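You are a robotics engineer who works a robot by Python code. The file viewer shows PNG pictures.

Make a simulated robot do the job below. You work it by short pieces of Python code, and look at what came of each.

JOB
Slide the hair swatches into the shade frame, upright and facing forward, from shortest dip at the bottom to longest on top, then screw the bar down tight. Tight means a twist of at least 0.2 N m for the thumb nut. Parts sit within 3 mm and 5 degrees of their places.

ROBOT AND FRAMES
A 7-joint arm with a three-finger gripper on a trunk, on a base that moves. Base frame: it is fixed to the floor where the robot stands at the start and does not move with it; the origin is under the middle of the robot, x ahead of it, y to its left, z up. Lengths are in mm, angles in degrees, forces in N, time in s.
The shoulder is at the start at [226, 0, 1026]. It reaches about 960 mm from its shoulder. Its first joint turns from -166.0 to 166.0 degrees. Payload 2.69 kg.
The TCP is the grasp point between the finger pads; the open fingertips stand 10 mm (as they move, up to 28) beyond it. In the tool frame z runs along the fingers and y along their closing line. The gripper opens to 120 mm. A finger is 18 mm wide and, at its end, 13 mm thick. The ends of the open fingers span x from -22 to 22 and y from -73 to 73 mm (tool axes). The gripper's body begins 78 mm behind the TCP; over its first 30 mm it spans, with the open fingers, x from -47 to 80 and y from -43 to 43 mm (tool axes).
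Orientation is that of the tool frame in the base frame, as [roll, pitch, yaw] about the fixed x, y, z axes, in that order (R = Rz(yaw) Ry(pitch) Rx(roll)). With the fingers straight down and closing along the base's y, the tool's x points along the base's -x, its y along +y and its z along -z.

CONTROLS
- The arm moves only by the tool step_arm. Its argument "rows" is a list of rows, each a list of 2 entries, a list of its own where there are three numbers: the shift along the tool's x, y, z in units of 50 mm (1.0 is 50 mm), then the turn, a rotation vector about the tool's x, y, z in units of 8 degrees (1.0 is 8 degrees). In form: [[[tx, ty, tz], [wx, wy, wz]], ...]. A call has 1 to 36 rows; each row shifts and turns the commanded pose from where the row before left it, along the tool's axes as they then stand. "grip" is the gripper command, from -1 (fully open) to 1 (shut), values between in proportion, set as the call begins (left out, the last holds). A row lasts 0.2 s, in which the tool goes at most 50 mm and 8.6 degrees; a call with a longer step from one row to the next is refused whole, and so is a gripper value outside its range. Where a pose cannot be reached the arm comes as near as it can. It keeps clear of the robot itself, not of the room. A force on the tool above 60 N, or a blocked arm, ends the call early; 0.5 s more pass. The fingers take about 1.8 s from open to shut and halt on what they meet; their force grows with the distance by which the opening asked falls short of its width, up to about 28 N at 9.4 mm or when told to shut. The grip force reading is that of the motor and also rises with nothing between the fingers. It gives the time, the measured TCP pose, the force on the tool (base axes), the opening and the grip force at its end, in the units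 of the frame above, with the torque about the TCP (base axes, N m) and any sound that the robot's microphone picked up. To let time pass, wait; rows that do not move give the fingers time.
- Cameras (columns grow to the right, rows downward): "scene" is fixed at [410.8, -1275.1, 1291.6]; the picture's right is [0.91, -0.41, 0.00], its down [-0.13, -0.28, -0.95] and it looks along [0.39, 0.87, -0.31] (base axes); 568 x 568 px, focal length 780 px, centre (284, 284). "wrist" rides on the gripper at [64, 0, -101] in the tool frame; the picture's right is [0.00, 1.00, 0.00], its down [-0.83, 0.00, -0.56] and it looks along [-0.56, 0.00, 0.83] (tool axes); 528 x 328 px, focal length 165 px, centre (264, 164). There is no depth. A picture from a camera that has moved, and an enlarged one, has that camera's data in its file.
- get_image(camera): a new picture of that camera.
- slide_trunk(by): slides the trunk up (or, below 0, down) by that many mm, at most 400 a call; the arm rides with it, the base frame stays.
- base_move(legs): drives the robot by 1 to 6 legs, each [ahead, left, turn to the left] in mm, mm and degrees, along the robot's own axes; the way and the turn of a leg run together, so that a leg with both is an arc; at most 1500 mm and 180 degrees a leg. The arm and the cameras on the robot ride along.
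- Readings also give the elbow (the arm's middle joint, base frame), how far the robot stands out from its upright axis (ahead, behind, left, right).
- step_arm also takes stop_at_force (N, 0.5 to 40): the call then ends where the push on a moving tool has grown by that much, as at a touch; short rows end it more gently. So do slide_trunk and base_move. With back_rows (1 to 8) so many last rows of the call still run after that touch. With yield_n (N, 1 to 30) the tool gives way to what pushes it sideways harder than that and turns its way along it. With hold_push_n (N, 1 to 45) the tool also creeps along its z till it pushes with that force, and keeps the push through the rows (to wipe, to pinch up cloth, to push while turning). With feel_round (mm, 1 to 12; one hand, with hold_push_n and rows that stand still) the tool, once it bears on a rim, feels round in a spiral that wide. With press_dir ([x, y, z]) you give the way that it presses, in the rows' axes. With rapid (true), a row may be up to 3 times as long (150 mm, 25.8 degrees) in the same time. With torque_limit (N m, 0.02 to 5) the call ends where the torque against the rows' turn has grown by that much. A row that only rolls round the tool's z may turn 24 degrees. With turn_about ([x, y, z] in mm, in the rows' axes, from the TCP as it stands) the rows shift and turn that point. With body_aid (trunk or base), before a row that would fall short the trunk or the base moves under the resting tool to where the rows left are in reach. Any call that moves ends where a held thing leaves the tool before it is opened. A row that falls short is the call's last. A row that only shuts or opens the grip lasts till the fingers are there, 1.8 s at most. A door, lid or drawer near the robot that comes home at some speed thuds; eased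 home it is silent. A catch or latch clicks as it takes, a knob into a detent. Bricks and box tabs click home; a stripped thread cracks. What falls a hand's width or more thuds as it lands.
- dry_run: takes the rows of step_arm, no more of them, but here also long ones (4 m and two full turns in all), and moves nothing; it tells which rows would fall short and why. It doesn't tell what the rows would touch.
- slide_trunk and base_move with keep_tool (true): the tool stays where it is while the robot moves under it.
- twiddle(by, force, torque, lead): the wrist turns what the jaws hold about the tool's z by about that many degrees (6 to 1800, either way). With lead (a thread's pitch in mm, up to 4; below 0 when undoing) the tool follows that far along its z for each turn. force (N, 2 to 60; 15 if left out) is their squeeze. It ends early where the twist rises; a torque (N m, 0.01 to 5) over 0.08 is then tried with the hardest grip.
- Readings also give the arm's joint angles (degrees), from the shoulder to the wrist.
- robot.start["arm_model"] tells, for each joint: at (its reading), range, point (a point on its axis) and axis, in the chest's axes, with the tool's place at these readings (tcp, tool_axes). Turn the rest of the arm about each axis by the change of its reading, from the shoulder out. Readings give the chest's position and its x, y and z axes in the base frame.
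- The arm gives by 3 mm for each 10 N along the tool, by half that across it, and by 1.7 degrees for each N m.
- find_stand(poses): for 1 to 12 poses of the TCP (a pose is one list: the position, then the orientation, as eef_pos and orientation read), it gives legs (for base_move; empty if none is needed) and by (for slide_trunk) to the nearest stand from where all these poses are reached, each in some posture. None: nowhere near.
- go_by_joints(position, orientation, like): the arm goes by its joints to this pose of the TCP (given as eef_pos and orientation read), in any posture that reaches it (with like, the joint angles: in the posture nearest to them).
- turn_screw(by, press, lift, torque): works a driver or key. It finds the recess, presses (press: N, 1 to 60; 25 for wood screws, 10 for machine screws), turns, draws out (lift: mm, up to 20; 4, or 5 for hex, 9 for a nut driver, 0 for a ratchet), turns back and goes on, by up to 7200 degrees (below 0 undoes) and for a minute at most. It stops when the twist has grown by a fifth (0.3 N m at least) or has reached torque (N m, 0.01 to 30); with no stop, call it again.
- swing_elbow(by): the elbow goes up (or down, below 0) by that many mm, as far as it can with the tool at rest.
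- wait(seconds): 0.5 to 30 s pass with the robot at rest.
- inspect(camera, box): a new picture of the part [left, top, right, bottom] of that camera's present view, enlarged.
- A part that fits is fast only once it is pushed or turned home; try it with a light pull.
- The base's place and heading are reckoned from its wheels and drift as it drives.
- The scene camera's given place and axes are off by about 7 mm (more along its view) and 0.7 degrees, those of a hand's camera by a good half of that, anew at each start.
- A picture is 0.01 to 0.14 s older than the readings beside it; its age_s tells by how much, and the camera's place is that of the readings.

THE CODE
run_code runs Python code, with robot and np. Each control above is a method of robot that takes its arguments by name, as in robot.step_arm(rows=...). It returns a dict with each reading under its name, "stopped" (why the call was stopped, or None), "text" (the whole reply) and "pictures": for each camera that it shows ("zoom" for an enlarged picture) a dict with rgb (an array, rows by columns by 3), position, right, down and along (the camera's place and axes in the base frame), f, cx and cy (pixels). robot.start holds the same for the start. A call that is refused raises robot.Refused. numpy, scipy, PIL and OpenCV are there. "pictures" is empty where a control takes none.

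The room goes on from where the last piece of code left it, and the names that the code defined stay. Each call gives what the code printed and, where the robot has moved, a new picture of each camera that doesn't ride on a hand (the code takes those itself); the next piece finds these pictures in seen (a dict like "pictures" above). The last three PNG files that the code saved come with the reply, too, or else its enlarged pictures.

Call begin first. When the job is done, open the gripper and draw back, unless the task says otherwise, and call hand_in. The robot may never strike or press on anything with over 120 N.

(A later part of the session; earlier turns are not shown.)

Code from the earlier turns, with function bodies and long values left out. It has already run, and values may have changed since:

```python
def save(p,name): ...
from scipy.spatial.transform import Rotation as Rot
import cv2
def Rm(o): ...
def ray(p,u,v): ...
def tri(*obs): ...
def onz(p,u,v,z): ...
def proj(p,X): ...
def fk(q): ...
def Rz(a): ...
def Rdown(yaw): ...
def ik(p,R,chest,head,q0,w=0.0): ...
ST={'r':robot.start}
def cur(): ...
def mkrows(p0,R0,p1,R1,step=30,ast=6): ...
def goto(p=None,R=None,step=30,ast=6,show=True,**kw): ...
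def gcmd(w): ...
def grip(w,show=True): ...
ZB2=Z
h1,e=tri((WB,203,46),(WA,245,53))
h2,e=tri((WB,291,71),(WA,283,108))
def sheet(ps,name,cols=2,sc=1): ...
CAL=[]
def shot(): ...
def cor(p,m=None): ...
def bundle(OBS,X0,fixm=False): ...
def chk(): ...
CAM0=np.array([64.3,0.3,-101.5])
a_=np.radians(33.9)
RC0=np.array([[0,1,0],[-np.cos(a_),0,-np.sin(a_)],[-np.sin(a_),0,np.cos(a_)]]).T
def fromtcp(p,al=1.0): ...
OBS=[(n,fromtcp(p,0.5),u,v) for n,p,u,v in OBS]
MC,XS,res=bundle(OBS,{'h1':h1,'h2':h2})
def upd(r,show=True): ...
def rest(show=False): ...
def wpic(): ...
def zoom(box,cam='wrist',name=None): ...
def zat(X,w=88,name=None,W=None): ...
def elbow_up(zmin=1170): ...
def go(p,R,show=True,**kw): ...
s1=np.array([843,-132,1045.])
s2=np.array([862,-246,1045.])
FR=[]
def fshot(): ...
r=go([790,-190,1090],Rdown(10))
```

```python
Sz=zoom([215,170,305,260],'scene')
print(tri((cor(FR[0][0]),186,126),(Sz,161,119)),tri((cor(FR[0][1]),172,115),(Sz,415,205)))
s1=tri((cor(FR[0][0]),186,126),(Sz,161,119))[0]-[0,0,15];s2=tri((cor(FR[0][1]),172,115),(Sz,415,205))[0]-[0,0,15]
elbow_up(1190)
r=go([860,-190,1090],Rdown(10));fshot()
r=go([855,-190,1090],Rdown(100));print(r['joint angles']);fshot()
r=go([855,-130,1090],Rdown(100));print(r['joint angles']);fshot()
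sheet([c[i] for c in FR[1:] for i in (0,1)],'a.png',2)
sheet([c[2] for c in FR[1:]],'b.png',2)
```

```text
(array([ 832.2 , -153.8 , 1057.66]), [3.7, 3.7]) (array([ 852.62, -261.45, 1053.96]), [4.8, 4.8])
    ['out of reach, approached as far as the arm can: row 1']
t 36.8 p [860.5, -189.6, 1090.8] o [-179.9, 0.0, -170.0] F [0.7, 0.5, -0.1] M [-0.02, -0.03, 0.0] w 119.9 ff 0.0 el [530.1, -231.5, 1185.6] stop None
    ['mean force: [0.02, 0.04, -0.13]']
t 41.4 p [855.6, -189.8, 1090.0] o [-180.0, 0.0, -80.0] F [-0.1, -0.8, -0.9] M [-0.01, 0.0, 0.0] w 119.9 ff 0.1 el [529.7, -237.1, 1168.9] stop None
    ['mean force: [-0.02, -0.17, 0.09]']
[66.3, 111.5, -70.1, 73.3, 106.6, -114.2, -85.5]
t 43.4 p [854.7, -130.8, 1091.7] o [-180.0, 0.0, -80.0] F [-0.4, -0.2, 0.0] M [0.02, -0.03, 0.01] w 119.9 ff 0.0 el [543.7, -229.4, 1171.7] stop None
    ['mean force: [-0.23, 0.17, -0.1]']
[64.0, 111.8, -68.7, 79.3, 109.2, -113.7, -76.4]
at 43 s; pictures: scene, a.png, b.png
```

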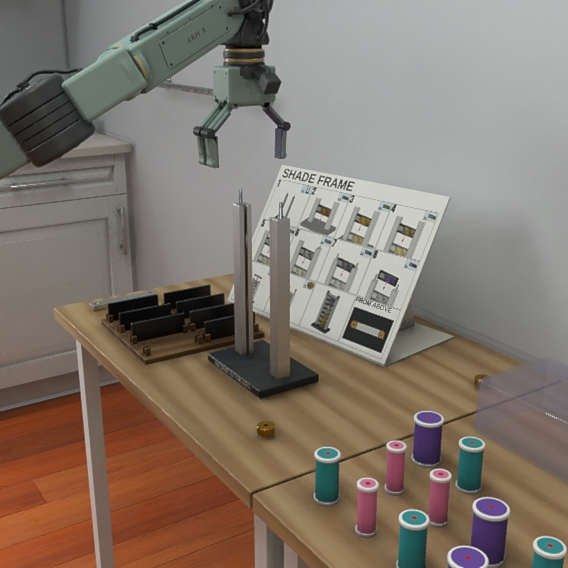

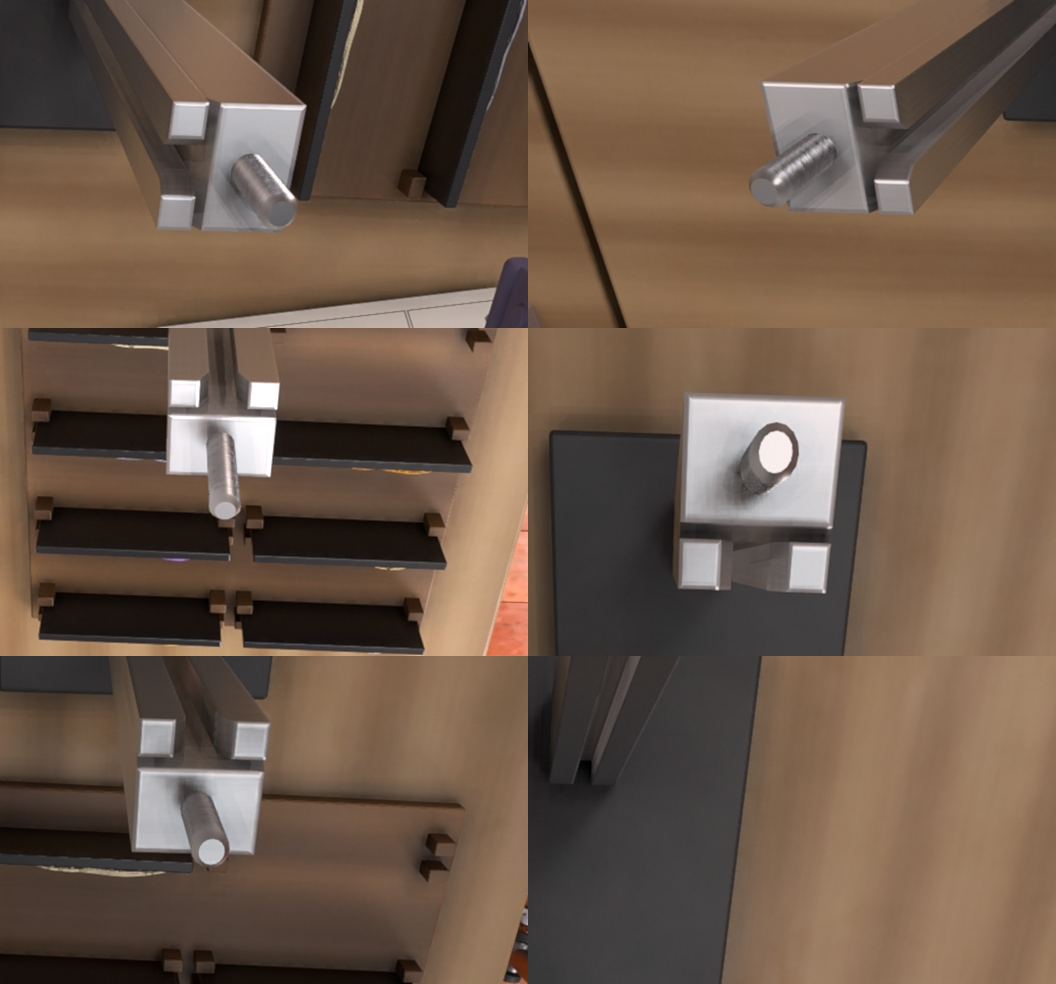

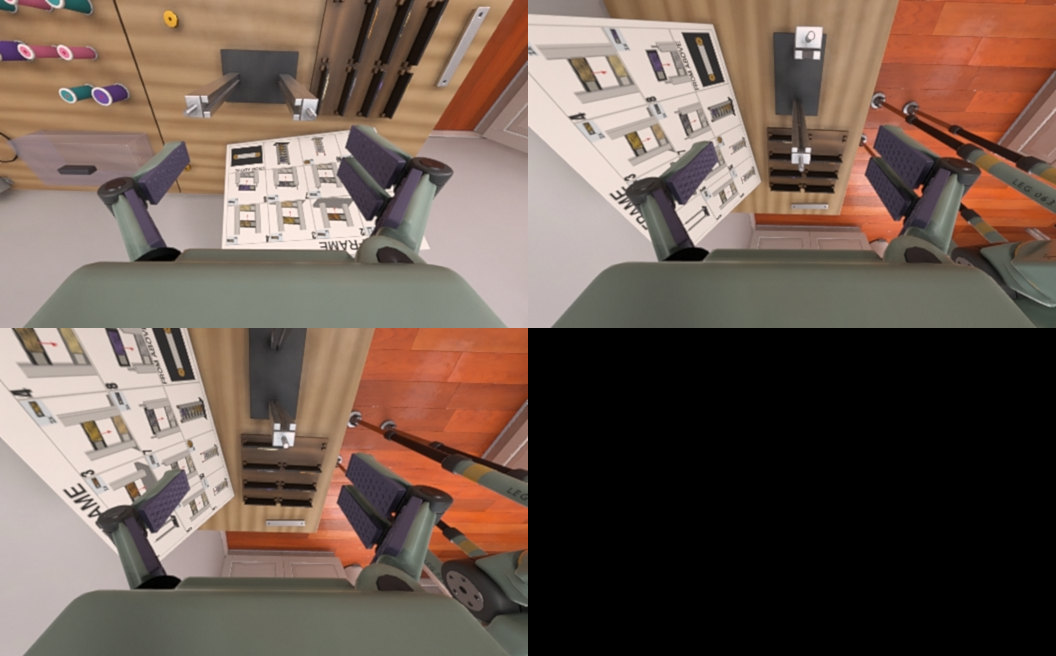

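```python
new=[('s1',FR[0][0],186,127),('s2',FR[0][1],171,117),
('s1',FR[1][0],282,212),('Lif',FR[1][0],220,103),('Lof',FR[1][0],306,105),('Lib',FR[1][0],202,229),
('s2',FR[1][1],237,191),('Rof',FR[1][1],235,83),('Rif',FR[1][1],319,83),('Rib',FR[1][1],340,211),
('s1',FR[2][0],225,182),('Lib',FR[2][0],168,87),('Lif',FR[2][0],276,90),('Lof',FR[2][0],272,149),('Lob',FR[2][0],166,145),
('s2',FR[2][1],248,123),('Rof',FR[2][1],317,71),('Rif',FR[2][1],305,200),('Rib',FR[2][1],152,194),
('s1',FR[3][0],211,195),('Lib',FR[3][0],138,113),('Lif',FR[3][0],264,116),('Lof',FR[3][0],255,198),('Lob',FR[3][0],132,195)]
OBS2=OBS+new
X0={n:(s1 if n[0]=='L' or n=='s1' else s2) for n,_,_,_ in new};X0.update(XS)
MC,XS,res=bundle(OBS2,X0);print(MC,res.std(),res)
for n in XS: print(n,XS[n])
d=XS['s1']-XS['s2'];print(np.linalg.norm(d),np.degrees(np.arctan2(d[1],d[0]))-90)
zt_=np.mean([XS[n][2] for n in XS if n[0] in 'LR']);print(zt_)
P=cor(FR[2][1]);Fy=d/np.linalg.norm(d);Fx=np.cross(Fy,[0,0,1]);C=(XS['s1']+XS['s2'])/2;print(C)
for u,v in ((157,66),(317,71),(305,200),(152,194),(151,210),(194,211),(192,262),(150,260),(262,215),(302,216),(299,265),(261,264),(204,262)):
    x=onz(P,u,v,zt_)-C;print(u,v,round(x@Fx,1),round(x@Fy,1))
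```

```text
[ 0.25  1.67  1.05  0.42 -0.47 -0.18] 0.23689106198351778 [-0.1  -0.21 -0.04  0.11 -0.13  0.4  -0.46  0.55  0.22  0.33  0.44  0.15
  0.61 -0.36  0.6  -0.33 -0.52 -0.37 -0.76 -0.15  0.11 -0.1  -0.3  -0.07
 -0.07  0.17  0.18  0.07  0.03 -0.02  0.13  0.08  0.06 -0.04 -0.21 -0.16
  0.01  0.01  0.24  0.22 -0.03  0.    0.12 -0.05 -0.05 -0.08 -0.19 -0.
  0.    0.   -0.13  0.16 -0.2   0.13  0.01 -0.01  0.24 -0.17  0.13 -0.02
 -0.05 -0.09  0.1  -0.11  0.15 -0.02 -0.   -0.  ]
Lib [ 850.1  -152.89 1019.06]
Lif [ 828.67 -156.34 1019.45]
Lob [ 848.11 -138.56 1018.55]
Lof [ 826.34 -142.34 1019.77]
Rib [ 865.47 -256.56 1019.32]
Rif [ 843.84 -259.55 1019.5 ]
Rof [ 846.23 -273.62 1019.43]
h1 [660.91 200.04 759.93]
h2 [776.94 221.59 760.38]
s1 [ 838.44 -148.27 1043.04]
s2 [ 855.73 -264.32 1043.4 ]
117.33996984791013 8.473211079198393
1019.2965576646362
[ 847.08 -206.29 1043.22]
157 66 10.8 -66.4
317 71 -10.9 -66.5
305 200 -11.1 -52.1
152 194 11.0 -52.2
151 210 11.0 -50.3
194 211 4.8 -50.4
192 262 4.7 -44.2
150 260 11.0 -44.2
262 215 -5.1 -50.2
302 216 -10.9 -50.2
299 265 -11.2 -44.2
261 264 -5.5 -44.2
204 262 2.9 -44.2
at 43 s; pictures: none, as the robot has not moved
```

```python
YAW=8.45;ZTOP=1019.3
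goto([770,30,1085],Rdown(YAW),grip=gcmd(24));elbow_up(1190)
goto([770,30,980],Rdown(YAW));elbow_up(1180)
r=go([790,30,890],Rdown(YAW));print(r['joint angles'])
RK=[wpic()];RK.append(zoom([134,10,394,172]));
ZB2['tcp']=CAL[0][0]['tcp'];ZB2c=fromtcp(ZB2,0.5)
sheet(RK,'a.png',1,2)
```

```text
t 47.1 p [768.6, 29.6, 1086.7] o [180.0, 0.3, -171.4] F [-0.4, -0.3, 0.2] M [0.02, 0.0, 0.02] w 23.9 ff 0.0 el [529.5, -215.5, 1204.7] stop None
t 48.3 p [769.3, 32.7, 978.8] o [179.8, -0.1, -171.7] F [-0.1, 0.8, -0.5] M [-0.01, 0.0, -0.05] w 23.9 ff 0.0 el [538.2, -241.4, 1158.2] stop None
t 51.3 p [789.5, 29.4, 889.5] o [-179.8, 0.2, -171.2] F [-0.4, -0.3, -0.6] M [0.02, 0.01, -0.02] w 23.9 ff 0.0 el [550.1, -245.7, 1133.6] stop None
    ['mean force: [-0.07, 0.09, 0.13]']
[64.2, 106.8, -84.4, 118.1, 107.1, -86.9, 45.6]
at 51 s; pictures: scene, a.png
```

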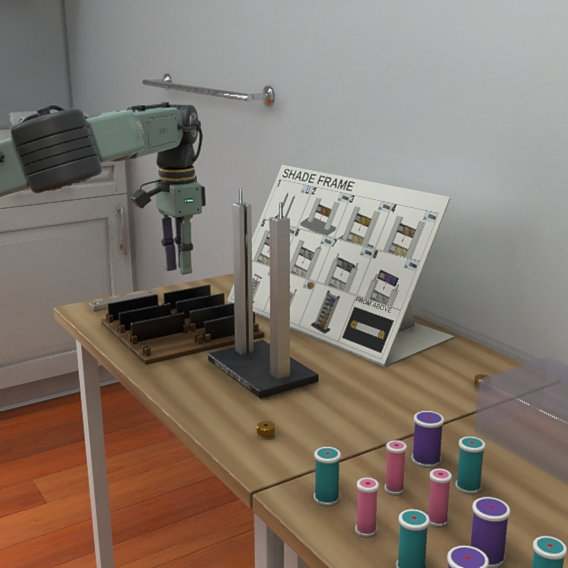

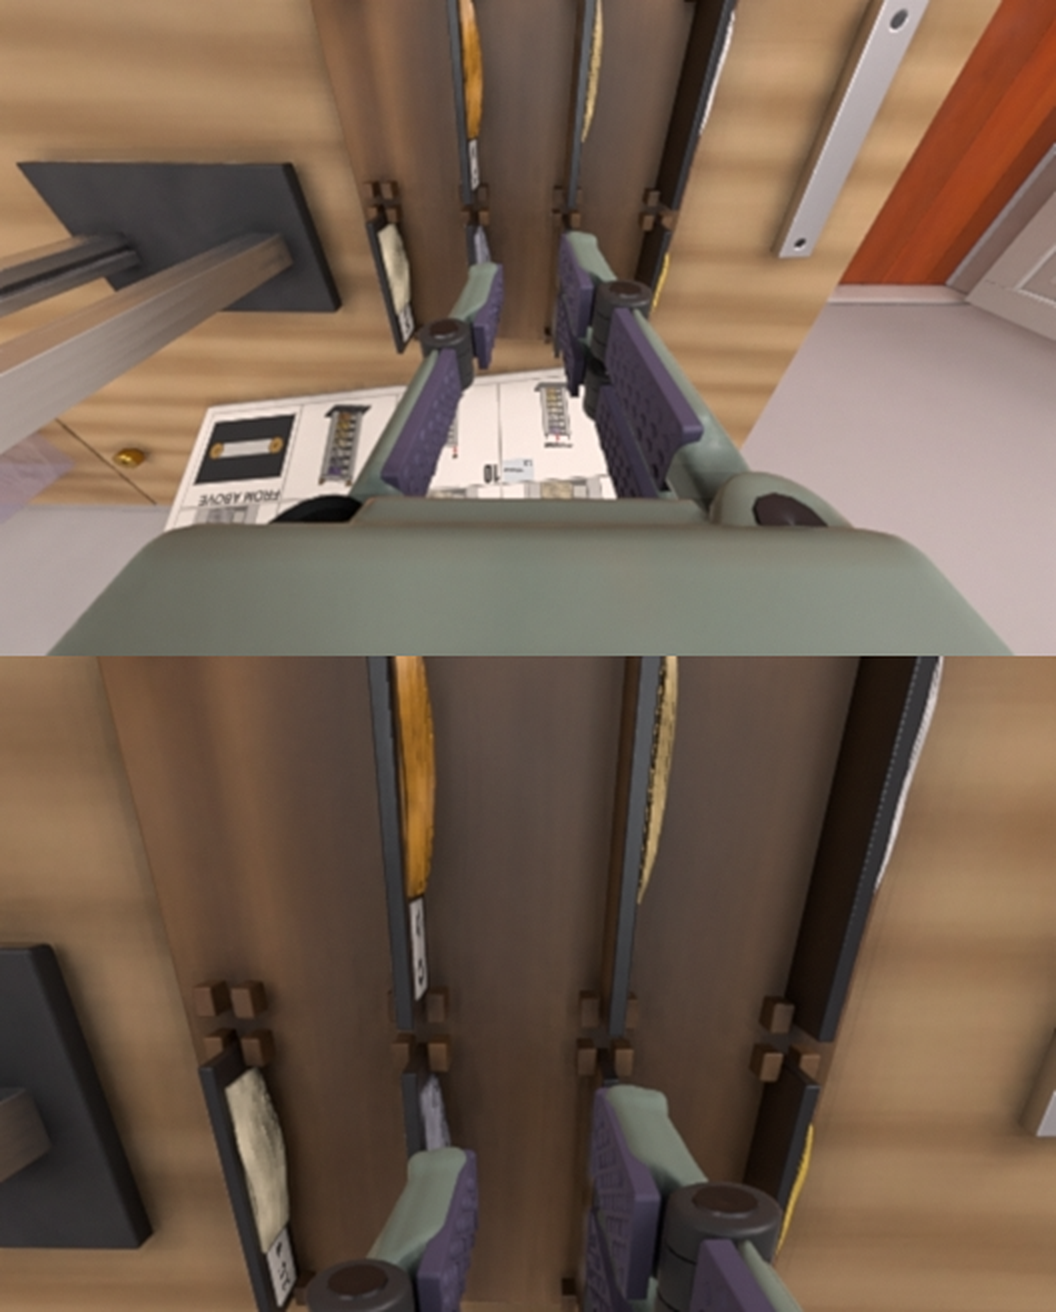

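```python
A=cor(ZB2c);B=cor(RK[1])
def a2(x,y): return (A,528-x/2,328-y/2)
def b2(x,y): return (B,x/2,(y-656)/2)
pr={'0far':(a2(669,195),b2(405,1030)),'10far':(a2(632,317),b2(617,1038)),'20far':(a2(589,471),b2(828,1040)),
'15near':(a2(664,87),b2(208,1068)),'25near':(a2(634,183),b2(410,1074)),'5near':(a2(546,458),b2(810,1085))}
for n in pr: print(n,*tri(*pr[n]))
zs=np.mean([tri(*pr[n])[0][2] for n in pr])
E={15:((436,41),(664,87)),25:((384,131),(634,183)),0:((669,195),(947,254)),30:((321,242),(595,305)),5:((243,379),(546,458)),20:((589,471),(938,566))}
for n in E:
    a,b=[onz(*a2(*e),zs) for e in E[n]];print(n,a,b,(a+b)/2,np.linalg.norm(a-b),np.degrees(np.arctan2((a-b)[1],(a-b)[0])))
for n,(p,q) in {0:((378,660),(405,1030)),10:((650,660),(617,1038)),20:((924,660),(828,1040))}.items():
    a=onz(*b2(*q),zs);b=onz(*b2(*p),zs);print(n,a,b,np.degrees(np.arctan2((a-b)[1],(a-b)[0])))
print(onz(*b2(396,1030),zs)-onz(*b2(414,1030),zs))
```

```text
0far [778.16  -8.82 794.41] [0.3, 0.3]
10far [770.83  50.92 795.94] [0.0, 0.0]
20far [762.44 109.61 796.5 ] [0.4, 0.4]
15near [798.89 -66.02 794.01] [0.3, 0.3]
25near [790.54  -6.5  796.73] [0.5, 0.5]
5near [775.72 110.21 795.02] [0.4, 0.4]
15 [895.36 -51.74 795.44] [798.87 -64.4  795.44] [847.12 -58.07 795.44] 97.32671431109038 7.476172584982188
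25 [888.06   6.31 795.44] [791.32  -8.03 795.44] [839.69  -0.86 795.44] 97.79469564908139 8.431050248800013
0 [777.67  -7.65 795.44] [680.84 -21.55 795.44] [729.25 -14.6  795.44] 97.81776796738512 8.164350860810309
30 [880.25  65.38 795.44] [783.7   51.02 795.44] [831.98  58.2  795.44] 97.61142291244187 8.462908427709934
5 [872.52 124.44 795.44] [776.07 110.34 795.44] [824.29 117.39 795.44] 97.4694306549495 8.32068039390014
20 [762.99 109.   795.44] [665.22  95.88 795.44] [714.11 102.44 795.44] 98.65223869205448 7.644529572152437
0 [778.22  -8.71 795.44] [701.09 -18.61 795.44] 7.315666896813755
10 [770.99  50.99 795.44] [692.09  40.03 795.44] 7.909778230840194
20 [762.18 110.1  795.44] [683.09  98.69 795.44] 8.20635675503671
[ 0.8  -5.05  0.  ]
at 51 s; pictures: none, as the robot has not moved
```

```python
def toolpt(p,u,v,ax,val):
    o,d=ray(cor(p),u,v);t,R=p['tcp'];o=R.T@(o-t);d=R.T@d
    return o+d*(val-o[ax])/d[ax]
print(toolpt(RK[1],474/2,(1155-656)/2,0,9),toolpt(RK[1],596/2,(1092-656)/2,0,22))
print(toolpt(RK[1],445/2,(1275-656)/2,0,9),toolpt(RK[1],634/2,(1200-656)/2,0,22))
SW={0:(729.0,-15.2),10:(721.6,44.3),20:(713.8,103),15:(847.2,-59.2),25:(839.5,0),30:(831.8,58.8),5:(824.2,117.2)}
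RY=7.7;ZS=795.5
goto([*SW[0],900],Rdown(RY));elbow_up(1170)
r=go([*SW[0],840],Rdown(RY));print(r['joint angles'])
W=wpic();Z=zoom([184,20,344,119]);Z2=zoom([184,100,344,199])
sheet([W,Z,Z2],'a.png',2)
for s in (-49,49): print(proj(cor(W),np.r_[SW[0],ZS]+Rz(RY)@[s,0,0]),proj(cor(Z),np.r_[SW[0],ZS]+Rz(RY)@[s,0,0]),proj(cor(Z2),np.r_[SW[0],ZS]+Rz(RY)@[s,0,0]))
```

```text
[  9.   -11.15  24.56] [22.   12.82 24.51]
[  9.   -12.03 -20.03] [ 22.    14.41 -21.28]
t 52.3 p [729.7, -15.4, 900.5] o [179.9, 0.3, -172.4] F [0.2, -0.2, -0.2] M [-0.01, -0.03, 0.03] w 23.9 ff 0.1 el [479.6, -276.1, 1134.8] stop None
    ['out of reach, approached as far as the arm can: row 1']
t 55.1 p [728.3, -15.9, 840.9] o [179.8, 0.2, -172.8] F [-0.1, -0.7, -0.7] M [-0.01, -0.01, 0.02] w 23.9 ff 0.1 el [481.9, -277.6, 1128.8] stop None
    ['mean force: [0.06, 0.03, 0.3]']
[76.7, 106.2, -88.8, 129.9, 103.2, -80.4, 45.1]
[264.78  76.7 ] [266.56 187.81] [266.56 -76.19]
[265.28 175.06] [268.22 512.28] [268.22 248.28]
at 55 s; pictures: scene, a.png
```

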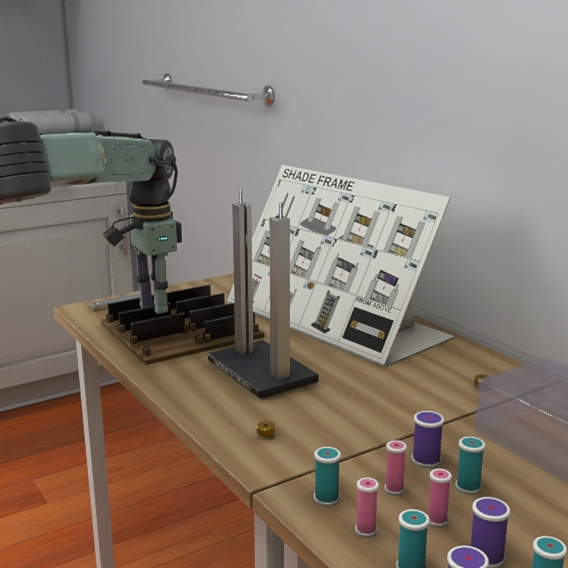

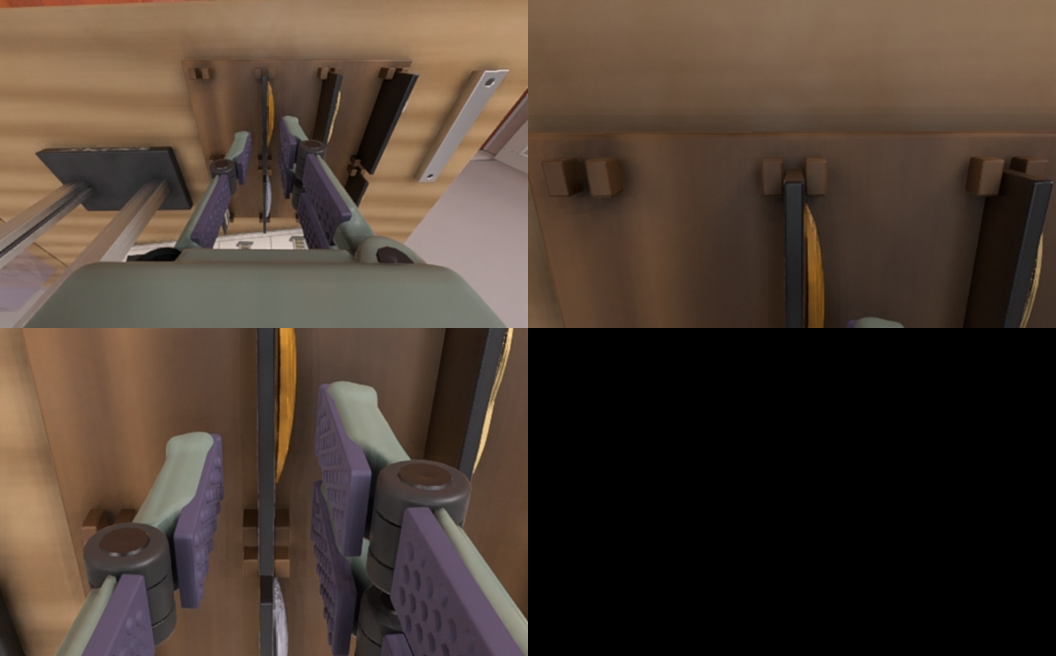

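```python
print(toolpt(Z2,221,107,0,9),toolpt(Z2,320,58,0,22))
a=onz(cor(Z),266,182,ZS);b=onz(cor(Z2),267,247,ZS);print(a,b,(a+b)/2,np.linalg.norm(a-b),np.degrees(np.arctan2(*(b-a)[1::-1])))
print(onz(cor(Z),257,186,ZS)-onz(cor(Z),276,186,ZS))
c=(a+b)/2
r=go([c[0],c[1],810.5],Rdown(RY),step=10)
r=grip(0);rest(True)
W=wpic();Z=zoom([184,60,344,159]);Z2=zoom([184,120,344,219])
Sz=zoom([100,260,220,380],'scene',name='b.png')
sheet([W,Z,Z2],'a.png',2)
```

```text
[  9.   -11.28  27.28] [22.   12.88 25.97]
[679.24 -22.06 795.5 ] [777.07  -9.11 795.5 ] [728.15 -15.59 795.5 ] 98.68578288213044 7.535102706950663
[ 0.58 -4.52  0.  ]
t 57.1 p [728.7, -16.6, 811.1] o [179.7, -0.2, -172.3] F [-0.2, -0.3, -1.2] M [-0.01, 0.03, 0.06] w 23.9 ff 0.1 el [487.3, -276.7, 1113.5] stop None
    ['mean force: [-0.15, 0.36, -0.07]']
t 58.1 p [728.8, -15.9, 811.7] o [179.6, -0.1, -172.3] F [-0.2, 0.4, 0.1] M [0.07, 0.01, -0.07] w 11.2 ff 28.1 el [488.2, -279.6, 1110.3] stop None
    ['mean force: [-0.09, 0.9, 0.1]']
t 58.6 p [728.8, -15.9, 811.7] o [179.6, -0.1, -172.3] F [0.2, 2.0, 1.3] M [0.04, 0.01, -0.11] w 11.2 ff 28.2 el [488.2, -279.6, 1110.3] stop None
    ['mean force: [-0.46, 1.65, 0.5]']
at 59 s; pictures: scene, b.png, a.png
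```

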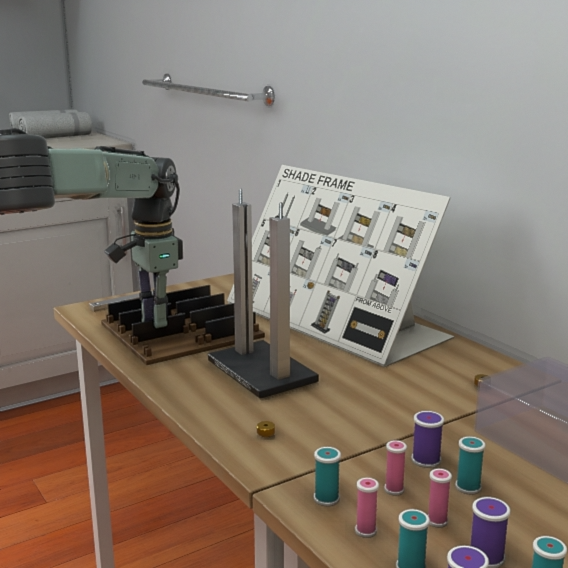

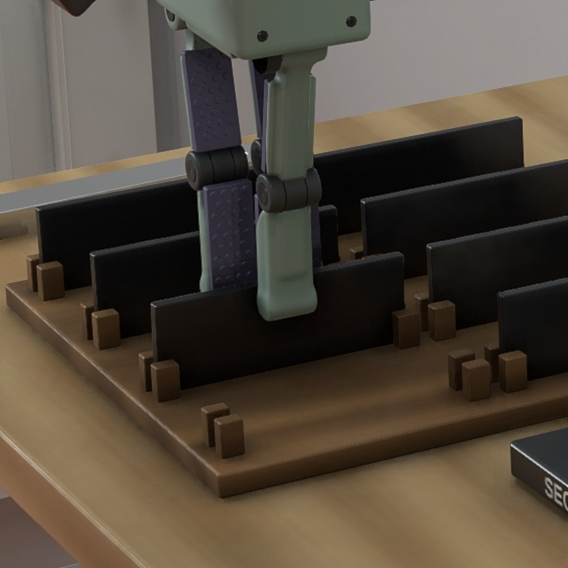

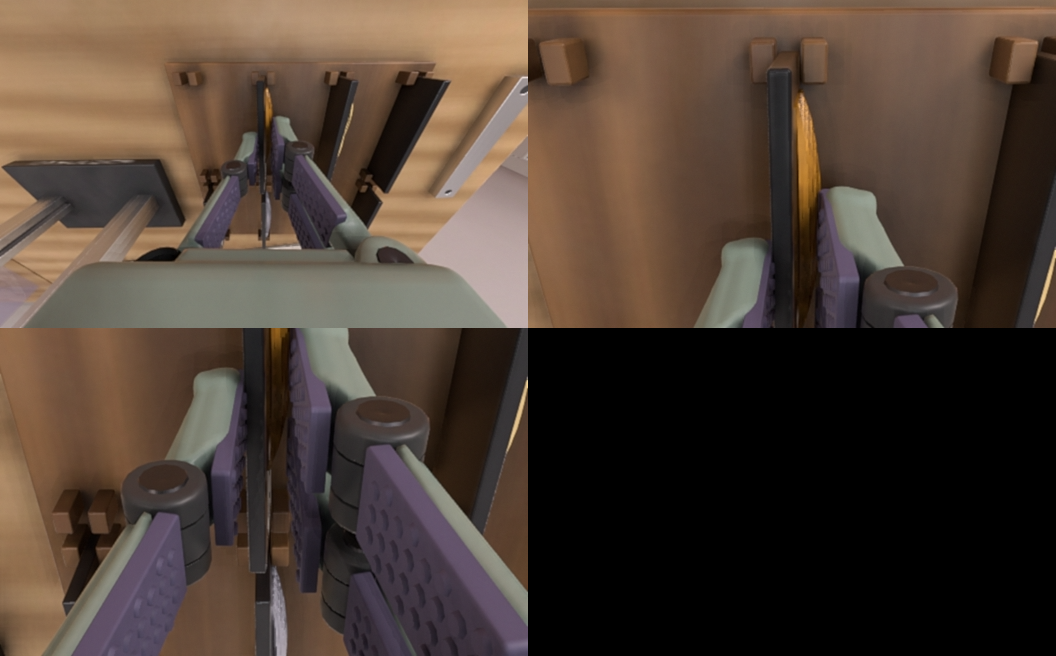

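```python
grip(24)
c0=np.r_[c[:2],0]+Rz(RY)@[0,2.8,0]
r=go([c0[0],c0[1],803.5],Rdown(RY),step=10)
r=grip(0);rest(True)
Z=zoom([184,60,344,159]);Z2=zoom([184,120,344,219])
p,R=cur()
r=goto(p+[0,0,20],R,step=4);rest(True)
Z3=zoom([184,60,344,159]);Z4=zoom([184,120,344,219])
Sz=zoom([100,240,220,360],'scene',name='b.png')
sheet([Z,Z2,Z3,Z4],'a.png',2)
```

```text
t 59.2 p [728.9, -16.2, 811.7] o [179.6, -0.2, -172.0] F [-0.4, 0.7, -0.1] M [0.0, 0.0, 0.02] w 24.0 ff 0.0 el [488.2, -279.6, 1110.3] stop None
    ['mean force: [-0.14, 0.49, -0.1]']
t 60.8 p [728.2, -12.2, 803.8] o [179.8, 0.3, -172.4] F [0.3, 0.3, -0.4] M [-0.02, -0.03, 0.0] w 24.0 ff 0.1 el [493.5, -279.3, 1106.7] stop None
    ['mean force: [0.34, -0.23, 0.07]']
t 61.6 p [728.2, -12.6, 803.7] o [179.9, 0.2, -172.6] F [-0.4, -1.2, -0.7] M [-0.02, -0.03, -0.07] w 11.4 ff 28.0 el [493.5, -279.3, 1106.7] stop None
    ['mean force: [-0.11, -1.04, 0.13]']
t 62.1 p [728.2, -12.6, 803.7] o [179.9, 0.1, -172.8] F [0.1, -0.7, 0.3] M [-0.04, -0.01, -0.14] w 11.4 ff 28.2 el [493.5, -279.3, 1106.7] stop None
    ['mean force: [-0.02, -1.45, 0.19]']
t 63.5 p [726.9, -13.1, 823.1] o [180.0, 0.3, -172.3] F [0.6, 0.1, -0.5] M [0.01, -0.03, -0.01] w 11.4 ff 28.3 el [486.8, -276.6, 1118.7] stop None
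t 64.0 p [727.0, -13.0, 823.0] o [179.9, 0.3, -172.3] F [-0.7, -0.9, 0.2] M [-0.01, -0.01, -0.01] w 11.4 ff 28.0 el [488.9, -276.0, 1118.9] stop None
    ['mean force: [0.06, -0.11, -0.39]']
at 64 s; pictures: scene, b.png, a.png
```

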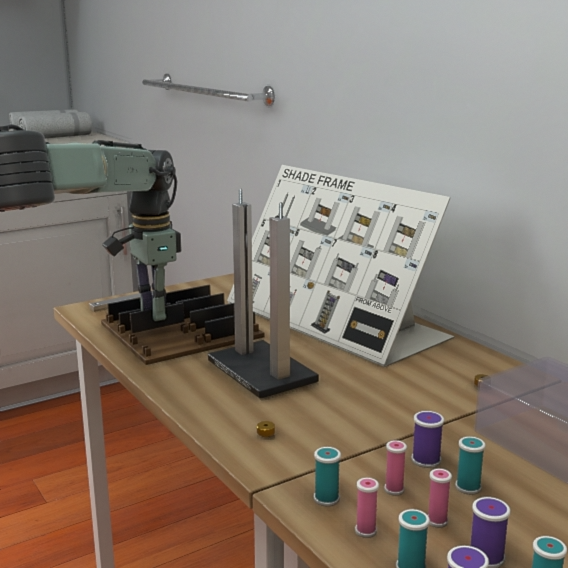

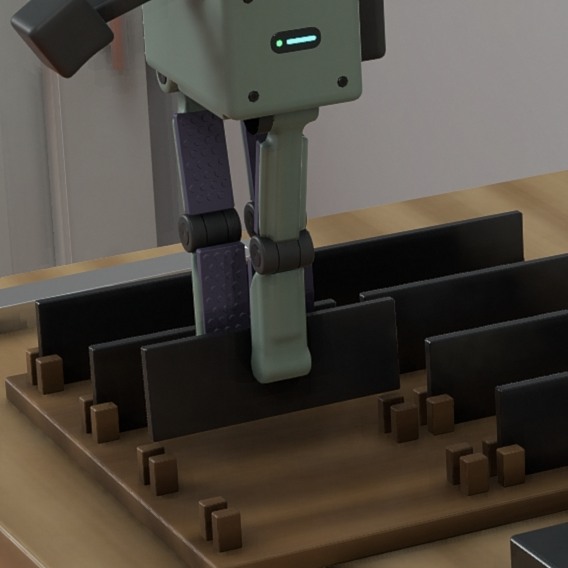

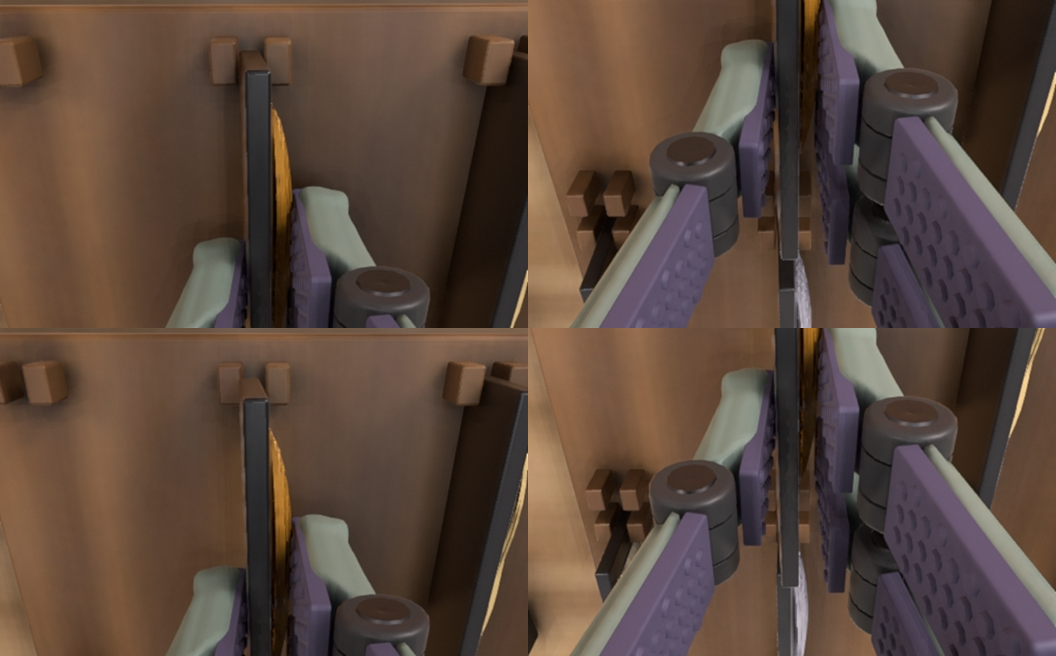

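```python
n_=toolpt(Z3,256,72,2,8.2);f_=toolpt(Z4,262,257,2,8.2);print(n_,f_,toolpt(Z3,250,51,0,n_[0]))
print(toolpt(Z3,244,75,2,8.2),toolpt(Z3,268,75,2,8.2))
Fx=Rz(YAW)@[1,0,0];Fy=Rz(YAW)@[0,1,0]
goto([727,-13,1000],Rdown(RY));elbow_up(1190)
goto([750,-60,1095],Rdown(50));elbow_up(1190)
RI=Rdown(90+YAW)
r=go(C*[1,1,0]-Fx*60+[0,0,1085],RI);print(r['joint angles'])
W=wpic();Z3b=zoom([184,60,344,159]);Z4b=zoom([184,120,344,219])
sheet([W,Z3b,Z4b],'a.png',2)
```

```text
[48.83 -2.07  8.2 ] [-48.    -1.11   8.2 ] [48.83 -4.33 46.88]
[48.34 -4.27  8.2 ] [48.34  0.13  8.2 ]
t 65.6 p [729.5, -14.2, 1000.3] o [-179.8, 0.0, -172.4] F [-0.7, 0.3, -0.3] M [0.03, -0.03, -0.01] w 11.4 ff 27.9 el [472.5, -261.2, 1178.4] stop None
    ['out of reach, approached as far as the arm can: row 1']
t 68.1 p [749.2, -59.0, 1097.0] o [179.7, 0.2, -130.0] F [0.1, 0.0, -0.3] M [0.04, 0.01, 0.02] w 11.4 ff 27.5 el [486.6, -254.4, 1181.7] stop None
t 72.1 p [788.6, -214.5, 1083.8] o [179.9, 0.1, -81.4] F [-0.7, 0.3, -0.2] M [0.0, 0.02, -0.02] w 11.4 ff 28.1 el [461.8, -268.8, 1172.8] stop None
    ['mean force: [-0.36, 0.22, 0.21]']
[79.2, 111.6, -67.9, 85.1, 111.5, -112.5, -84.0]
at 72 s; pictures: scene, a.png
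```

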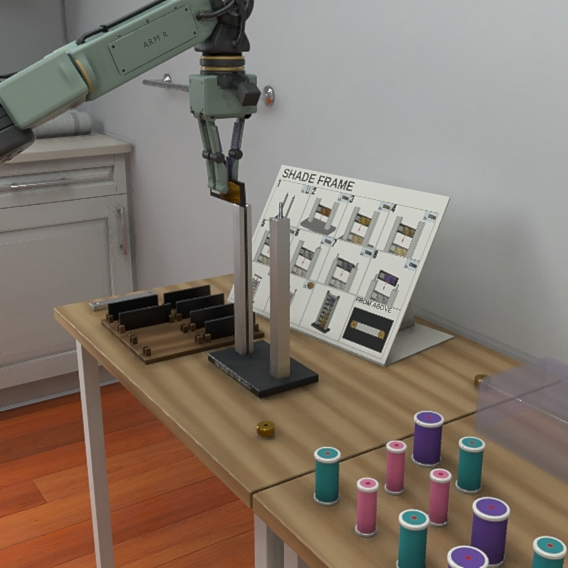

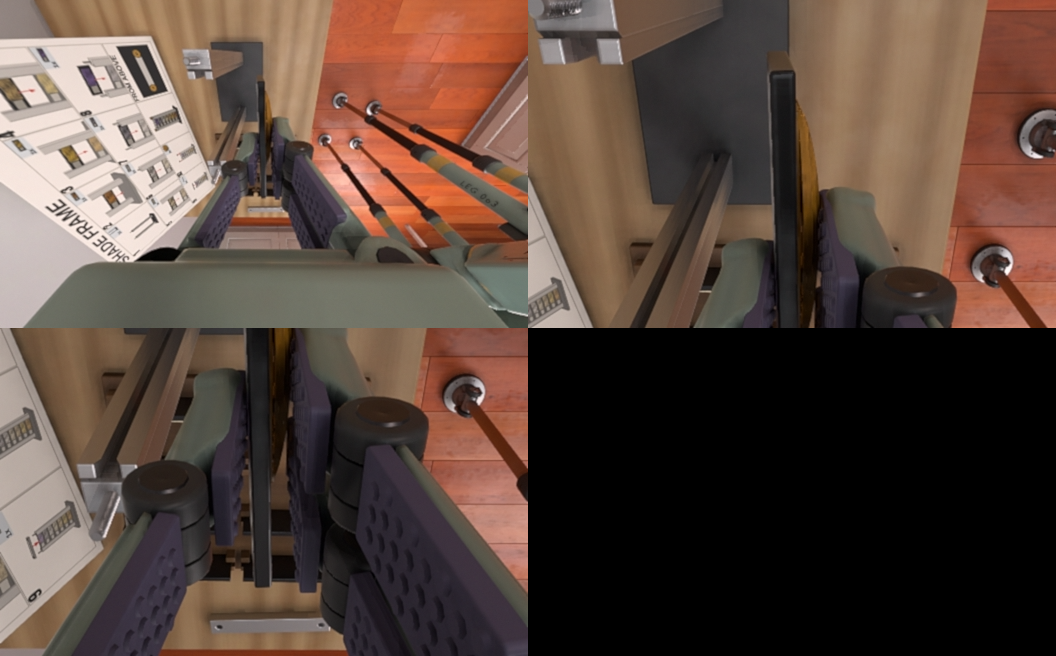

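```python
def ends(name='a.png'):
    N=zoom([220,58,308,113]);F=zoom([220,170,308,225])
    a=N['rgb'][60:200,190:330];b=F['rgb'][80:220,190:330]
    out=[]
    for im,(u0,v0) in ((a,(190,60)),(b,(190,80))):
        im=(255*(im/255.)**0.6).astype(np.uint8)
        im=cv2.resize(im,None,fx=4,fy=4,interpolation=cv2.INTER_CUBIC)
        for k in range(0,140,10):
            cv2.line(im,(k*4,0),(k*4,8),(255,255,0),1);cv2.line(im,(0,k*4),(8,k*4),(255,255,0),1)
        out.append(im)
    sheet(out,name,2)
    return N,F
def epix(x,y):  # sheet pixel -> zoom pixel
    return (190+x/4,60+y/4) if x<560 else (190+(x-560)/4,80+y/4)
N,F=ends()
```

```text
at 72 s; pictures: a.png
```

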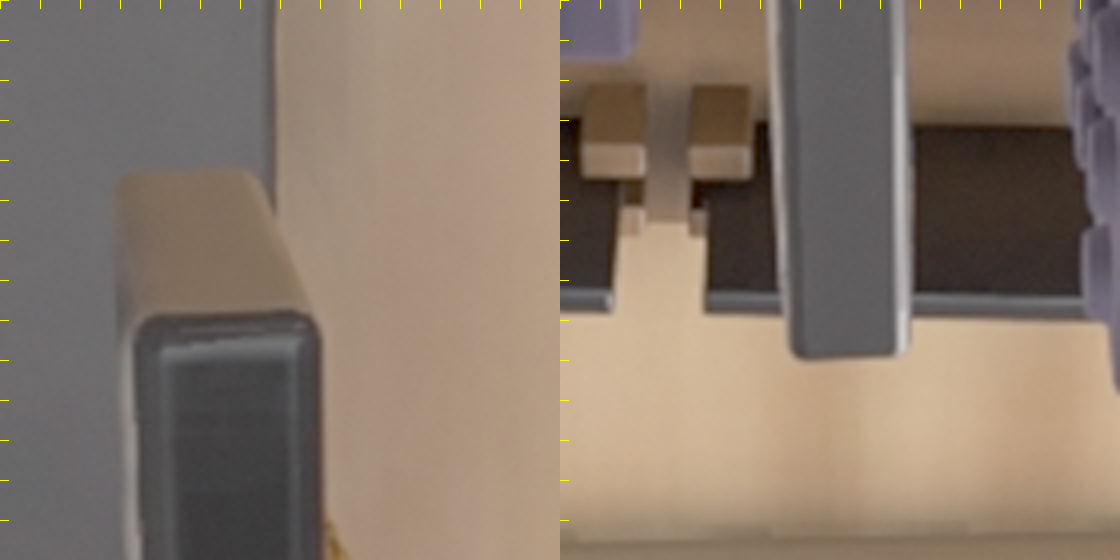

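```python
def swframe(N,F,nt,nb,ft,ztop):
    n_=toolpt(N,*epix(*nt),2,ztop);f_=toolpt(F,*epix(*ft),2,ztop)
    b_=toolpt(N,*epix(*nb),2,ztop+36)
    print('near',n_,'far',f_,'bottom',b_,'len',np.linalg.norm(n_-f_))
    ex=(n_-f_)/np.linalg.norm(n_-f_);ez=np.array([0,b_[1]-n_[1],36.]);ez-=ex*(ez@ex);ez/=np.linalg.norm(ez)
    Rs=np.array([ex,np.cross(ez,ex),ez]).T
    print('rot',np.degrees(Rot.from_matrix(Rs).as_rotvec()))
    return (n_+f_)/2,Rs
def swpose(ztop,off=(0,0)):
    R=RI@SR.T
    return np.r_[C[:2],ztop]+Fx*off[0]+Fy*off[1]-R@SO,R
SO,SR=swframe(N,F,(227,312),(190,170),(848,359),8.2)
print(toolpt(N,*epix(132,340),2,8.2),toolpt(N,*epix(322,340),2,8.2))
p,R=swpose(ZTOP+36+25);print(p)
goto(p-Fx*60,R);go(p,R,step=15)
p,R=swpose(ZTOP+36+5);go(p,R,step=8)
def mouth(name='a.png'):
    a=zoom([220,40,308,95]);b=zoom([220,150,308,205]);s=zoom([215,160,305,250],'scene')
    sheet([np.vstack([a['rgb'],b['rgb']]),s['rgb']],name,2);return a,b
a,b=mouth()
```

```text
near [50.37 -2.79  8.2 ] far [-48.48  -1.3    8.2 ] bottom [50.36 -4.84 44.2 ] len 98.86496554521527
rot [ 3.26 -0.02 -0.87]
[49.73 -5.22  8.2 ] [49.73 -0.37  8.2 ]
[ 845.4  -205.56 1088.6 ]
t 72.6 p [785.4, -213.6, 1090.5] o [176.6, -0.2, -82.2] F [1.0, 0.5, -0.7] M [-0.02, -0.01, -0.02] w 11.4 ff 27.6 el [473.1, -262.0, 1179.5] stop None
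t 75.3 p [845.9, -207.2, 1087.7] o [176.4, -0.1, -82.1] F [-0.1, 0.4, 0.3] M [-0.01, -0.03, 0.0] w 11.4 ff 27.9 el [529.8, -237.2, 1180.1] stop None
    ['mean force: [-0.04, -0.16, -0.17]']
t 77.4 p [844.6, -207.5, 1068.4] o [177.0, -0.2, -82.2] F [-0.4, -0.3, 0.1] M [-0.01, -0.03, -0.01] w 11.4 ff 27.8 el [521.1, -239.0, 1169.9] stop None
    ['mean force: [-0.06, -0.26, 0.29]']
at 77 s; pictures: scene, a.png
```

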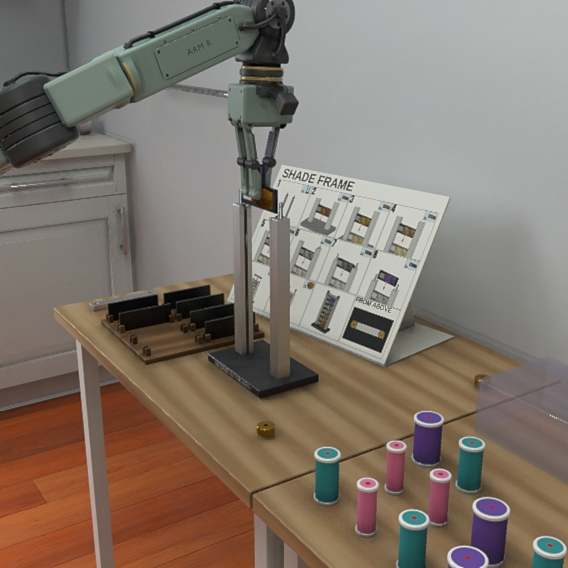

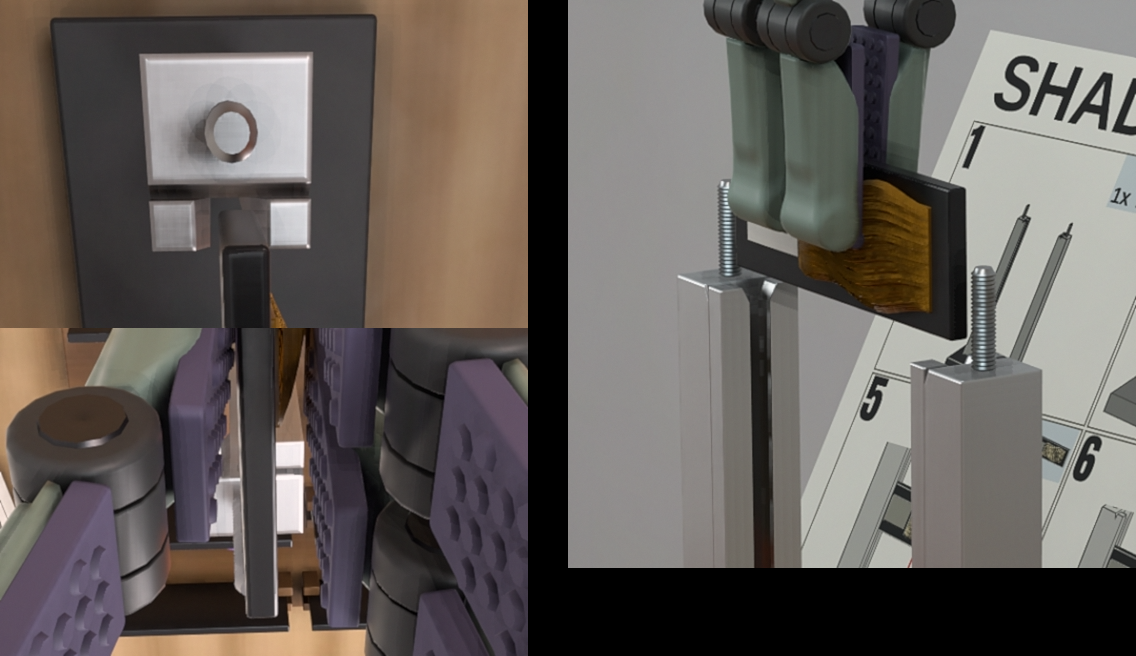

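```python
def fused():
    W=robot.get_image(camera='wrist')['pictures']['wrist'];p,R=cur()
    Rc=np.array([W['right'],W['down'],W['along']]).T
    pc=np.array(W['position'])-R@CAM0
    return (p+pc)/2,R
def fine(p,R,tol=0.45,n=4,show=True):
    for i in range(n):
        p0,R0=fused();e=p-p0;ea=np.degrees(np.linalg.norm(Rot.from_matrix(R0.T@R).as_rotvec()))
        if np.linalg.norm(e)<tol and ea<0.3: break
        upd(robot.step_arm(rows=mkrows(p0,R0,p,R,5,2)),False);rest()
    p0,R0=fused()
    if show: print('fine',i,'err',p0-p,np.degrees(Rot.from_matrix(R0@R.T).as_rotvec()),'F',ST['r'].get('mean force'))
p,R=swpose(ZTOP+36+3);fine(p,R)
a0,b0=mouth('b.png')
p,R=swpose(ZTOP+36-15);r=goto(p,R,step=3,stop_at_force=3);rest(True)
a,b=mouth()
```

```text
fine 3 err [-1.63 -1.04 -0.24] [ 0.08 -0.25 -0.09] F [-0.5, -0.04, -0.18]
t 83.6 p [844.8, -206.7, 1057.7] o [177.2, -0.1, -82.5] F [1.9, -2.2, 0.1] M [-0.06, -0.05, -0.04] w 11.2 ff 27.4 el [522.6, -244.6, 1166.5] stop stopped in row 6: the force on the tool changed by as much as was asked; the commanded pose now lies on the row's line, as far along as the tool got
    ["stopped in row 6: the force on the tool changed by as much as was asked; the commanded pose now lies on the row's line, as far along as the tool got"]
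STOPPED stopped in row 6: the force on the tool changed by as much as was asked; the commanded pose now lies on the row's line, as far along as the tool got
t 84.1 p [844.7, -206.7, 1057.8] o [177.2, -0.1, -82.5] F [2.0, -1.2, 0.7] M [-0.03, -0.1, -0.04] w 11.2 ff 27.8 el [522.6, -244.6, 1166.5] stop None
    ['mean force: [2.22, -1.28, 0.48]']
at 84 s; pictures: scene, b.png, a.png
```

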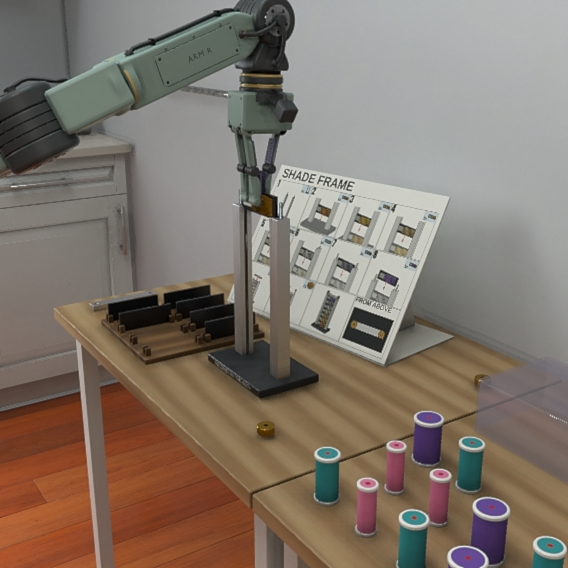

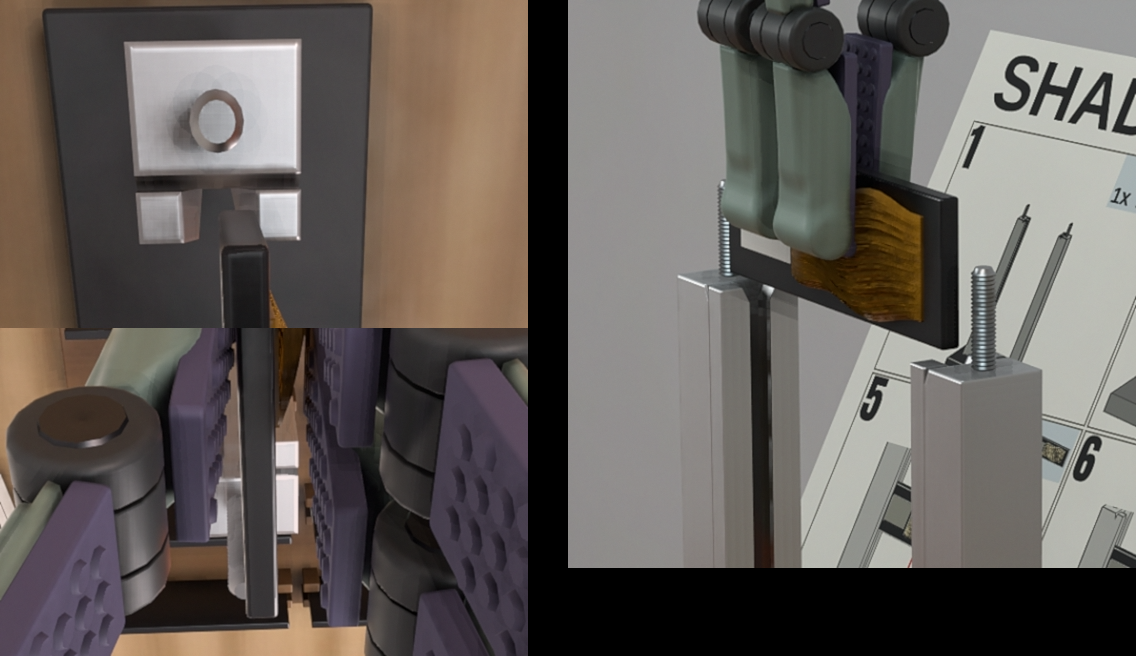

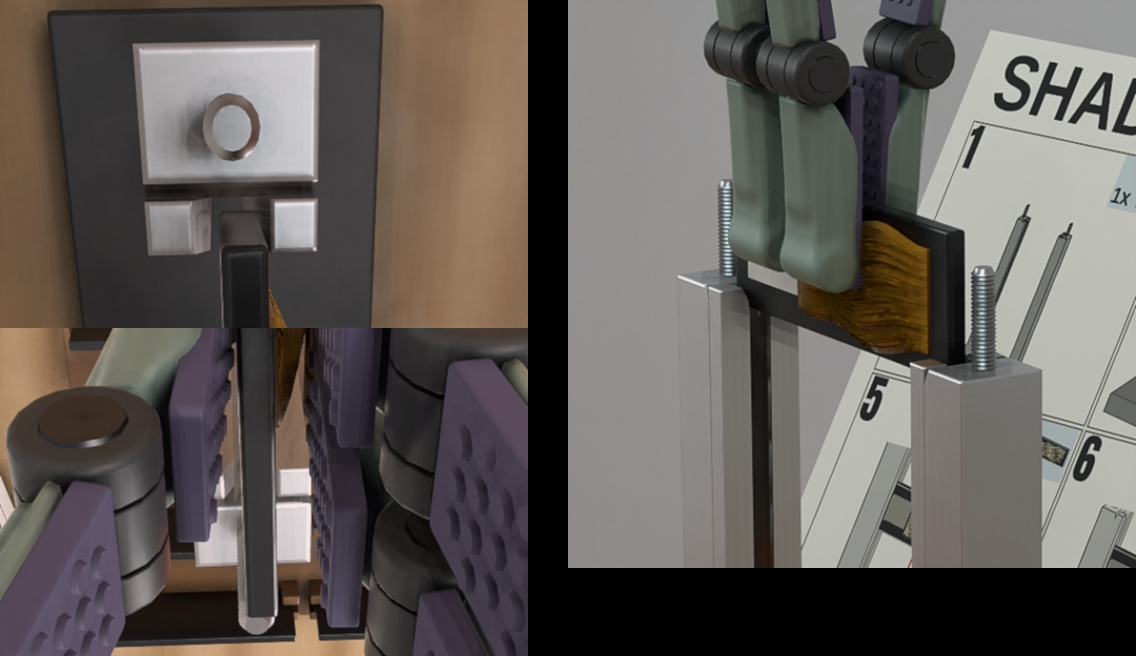

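```python
def rel(d,w=(0,0,0),step=3,show=False,**kw):
    p0,R0=cur();R1=Rot.from_rotvec(np.radians(w)).as_matrix()@R0
    r=upd(robot.step_arm(rows=mkrows(p0,R0,p0+np.array(d,float),R1,step,3),**kw),show);return r
def ff(s=0.8):
    r=upd(robot.wait(seconds=s),False);F=np.array(r['mean force']);print('p',r['eef_pos'],'o',r['orientation'],'Fframe',np.array([F@Fx,F@Fy,F[2]]),'M',r['moment']);return np.array([F@Fx,F@Fy,F[2]])
def postoff(a,pts):
    q=np.array([onz(cor(a),u,v,ZTOP) for u,v in pts]);c=q.mean(0)
    t,R=fused() if False else (None,None)
    return q
q=postoff(a,[(134,44),(320,41),(318,181),(143,184)])-C;print(np.c_[q@Fx,q@Fy])
for z in (8.2+36,):
    x=toolpt(a,237,213,2,z);print(x)
t,R=a['tcp'];print('bottom near',np.array([Fx,Fy,[0,0,1]])@(onz(cor(a),237,213,t[2]-44.2)-C))
rel(Fx*0.8-Fy*0.8);ff()
a,b=mouth()
```

```text
[[ 10.83 -67.28]
 [-10.96 -67.22]
 [-10.91 -52.89]
 [ 11.   -53.  ]]
[48.87 -4.67 44.2 ]
bottom near [ -0.72 -49.04 -29.62]
p [844.8, -206.7, 1057.8] o [177.0, 0.0, -82.6] Fframe [ 1.06 -0.27  0.42] M [-0.02, -0.02, -0.02]
at 85 s; pictures: scene, a.png
```

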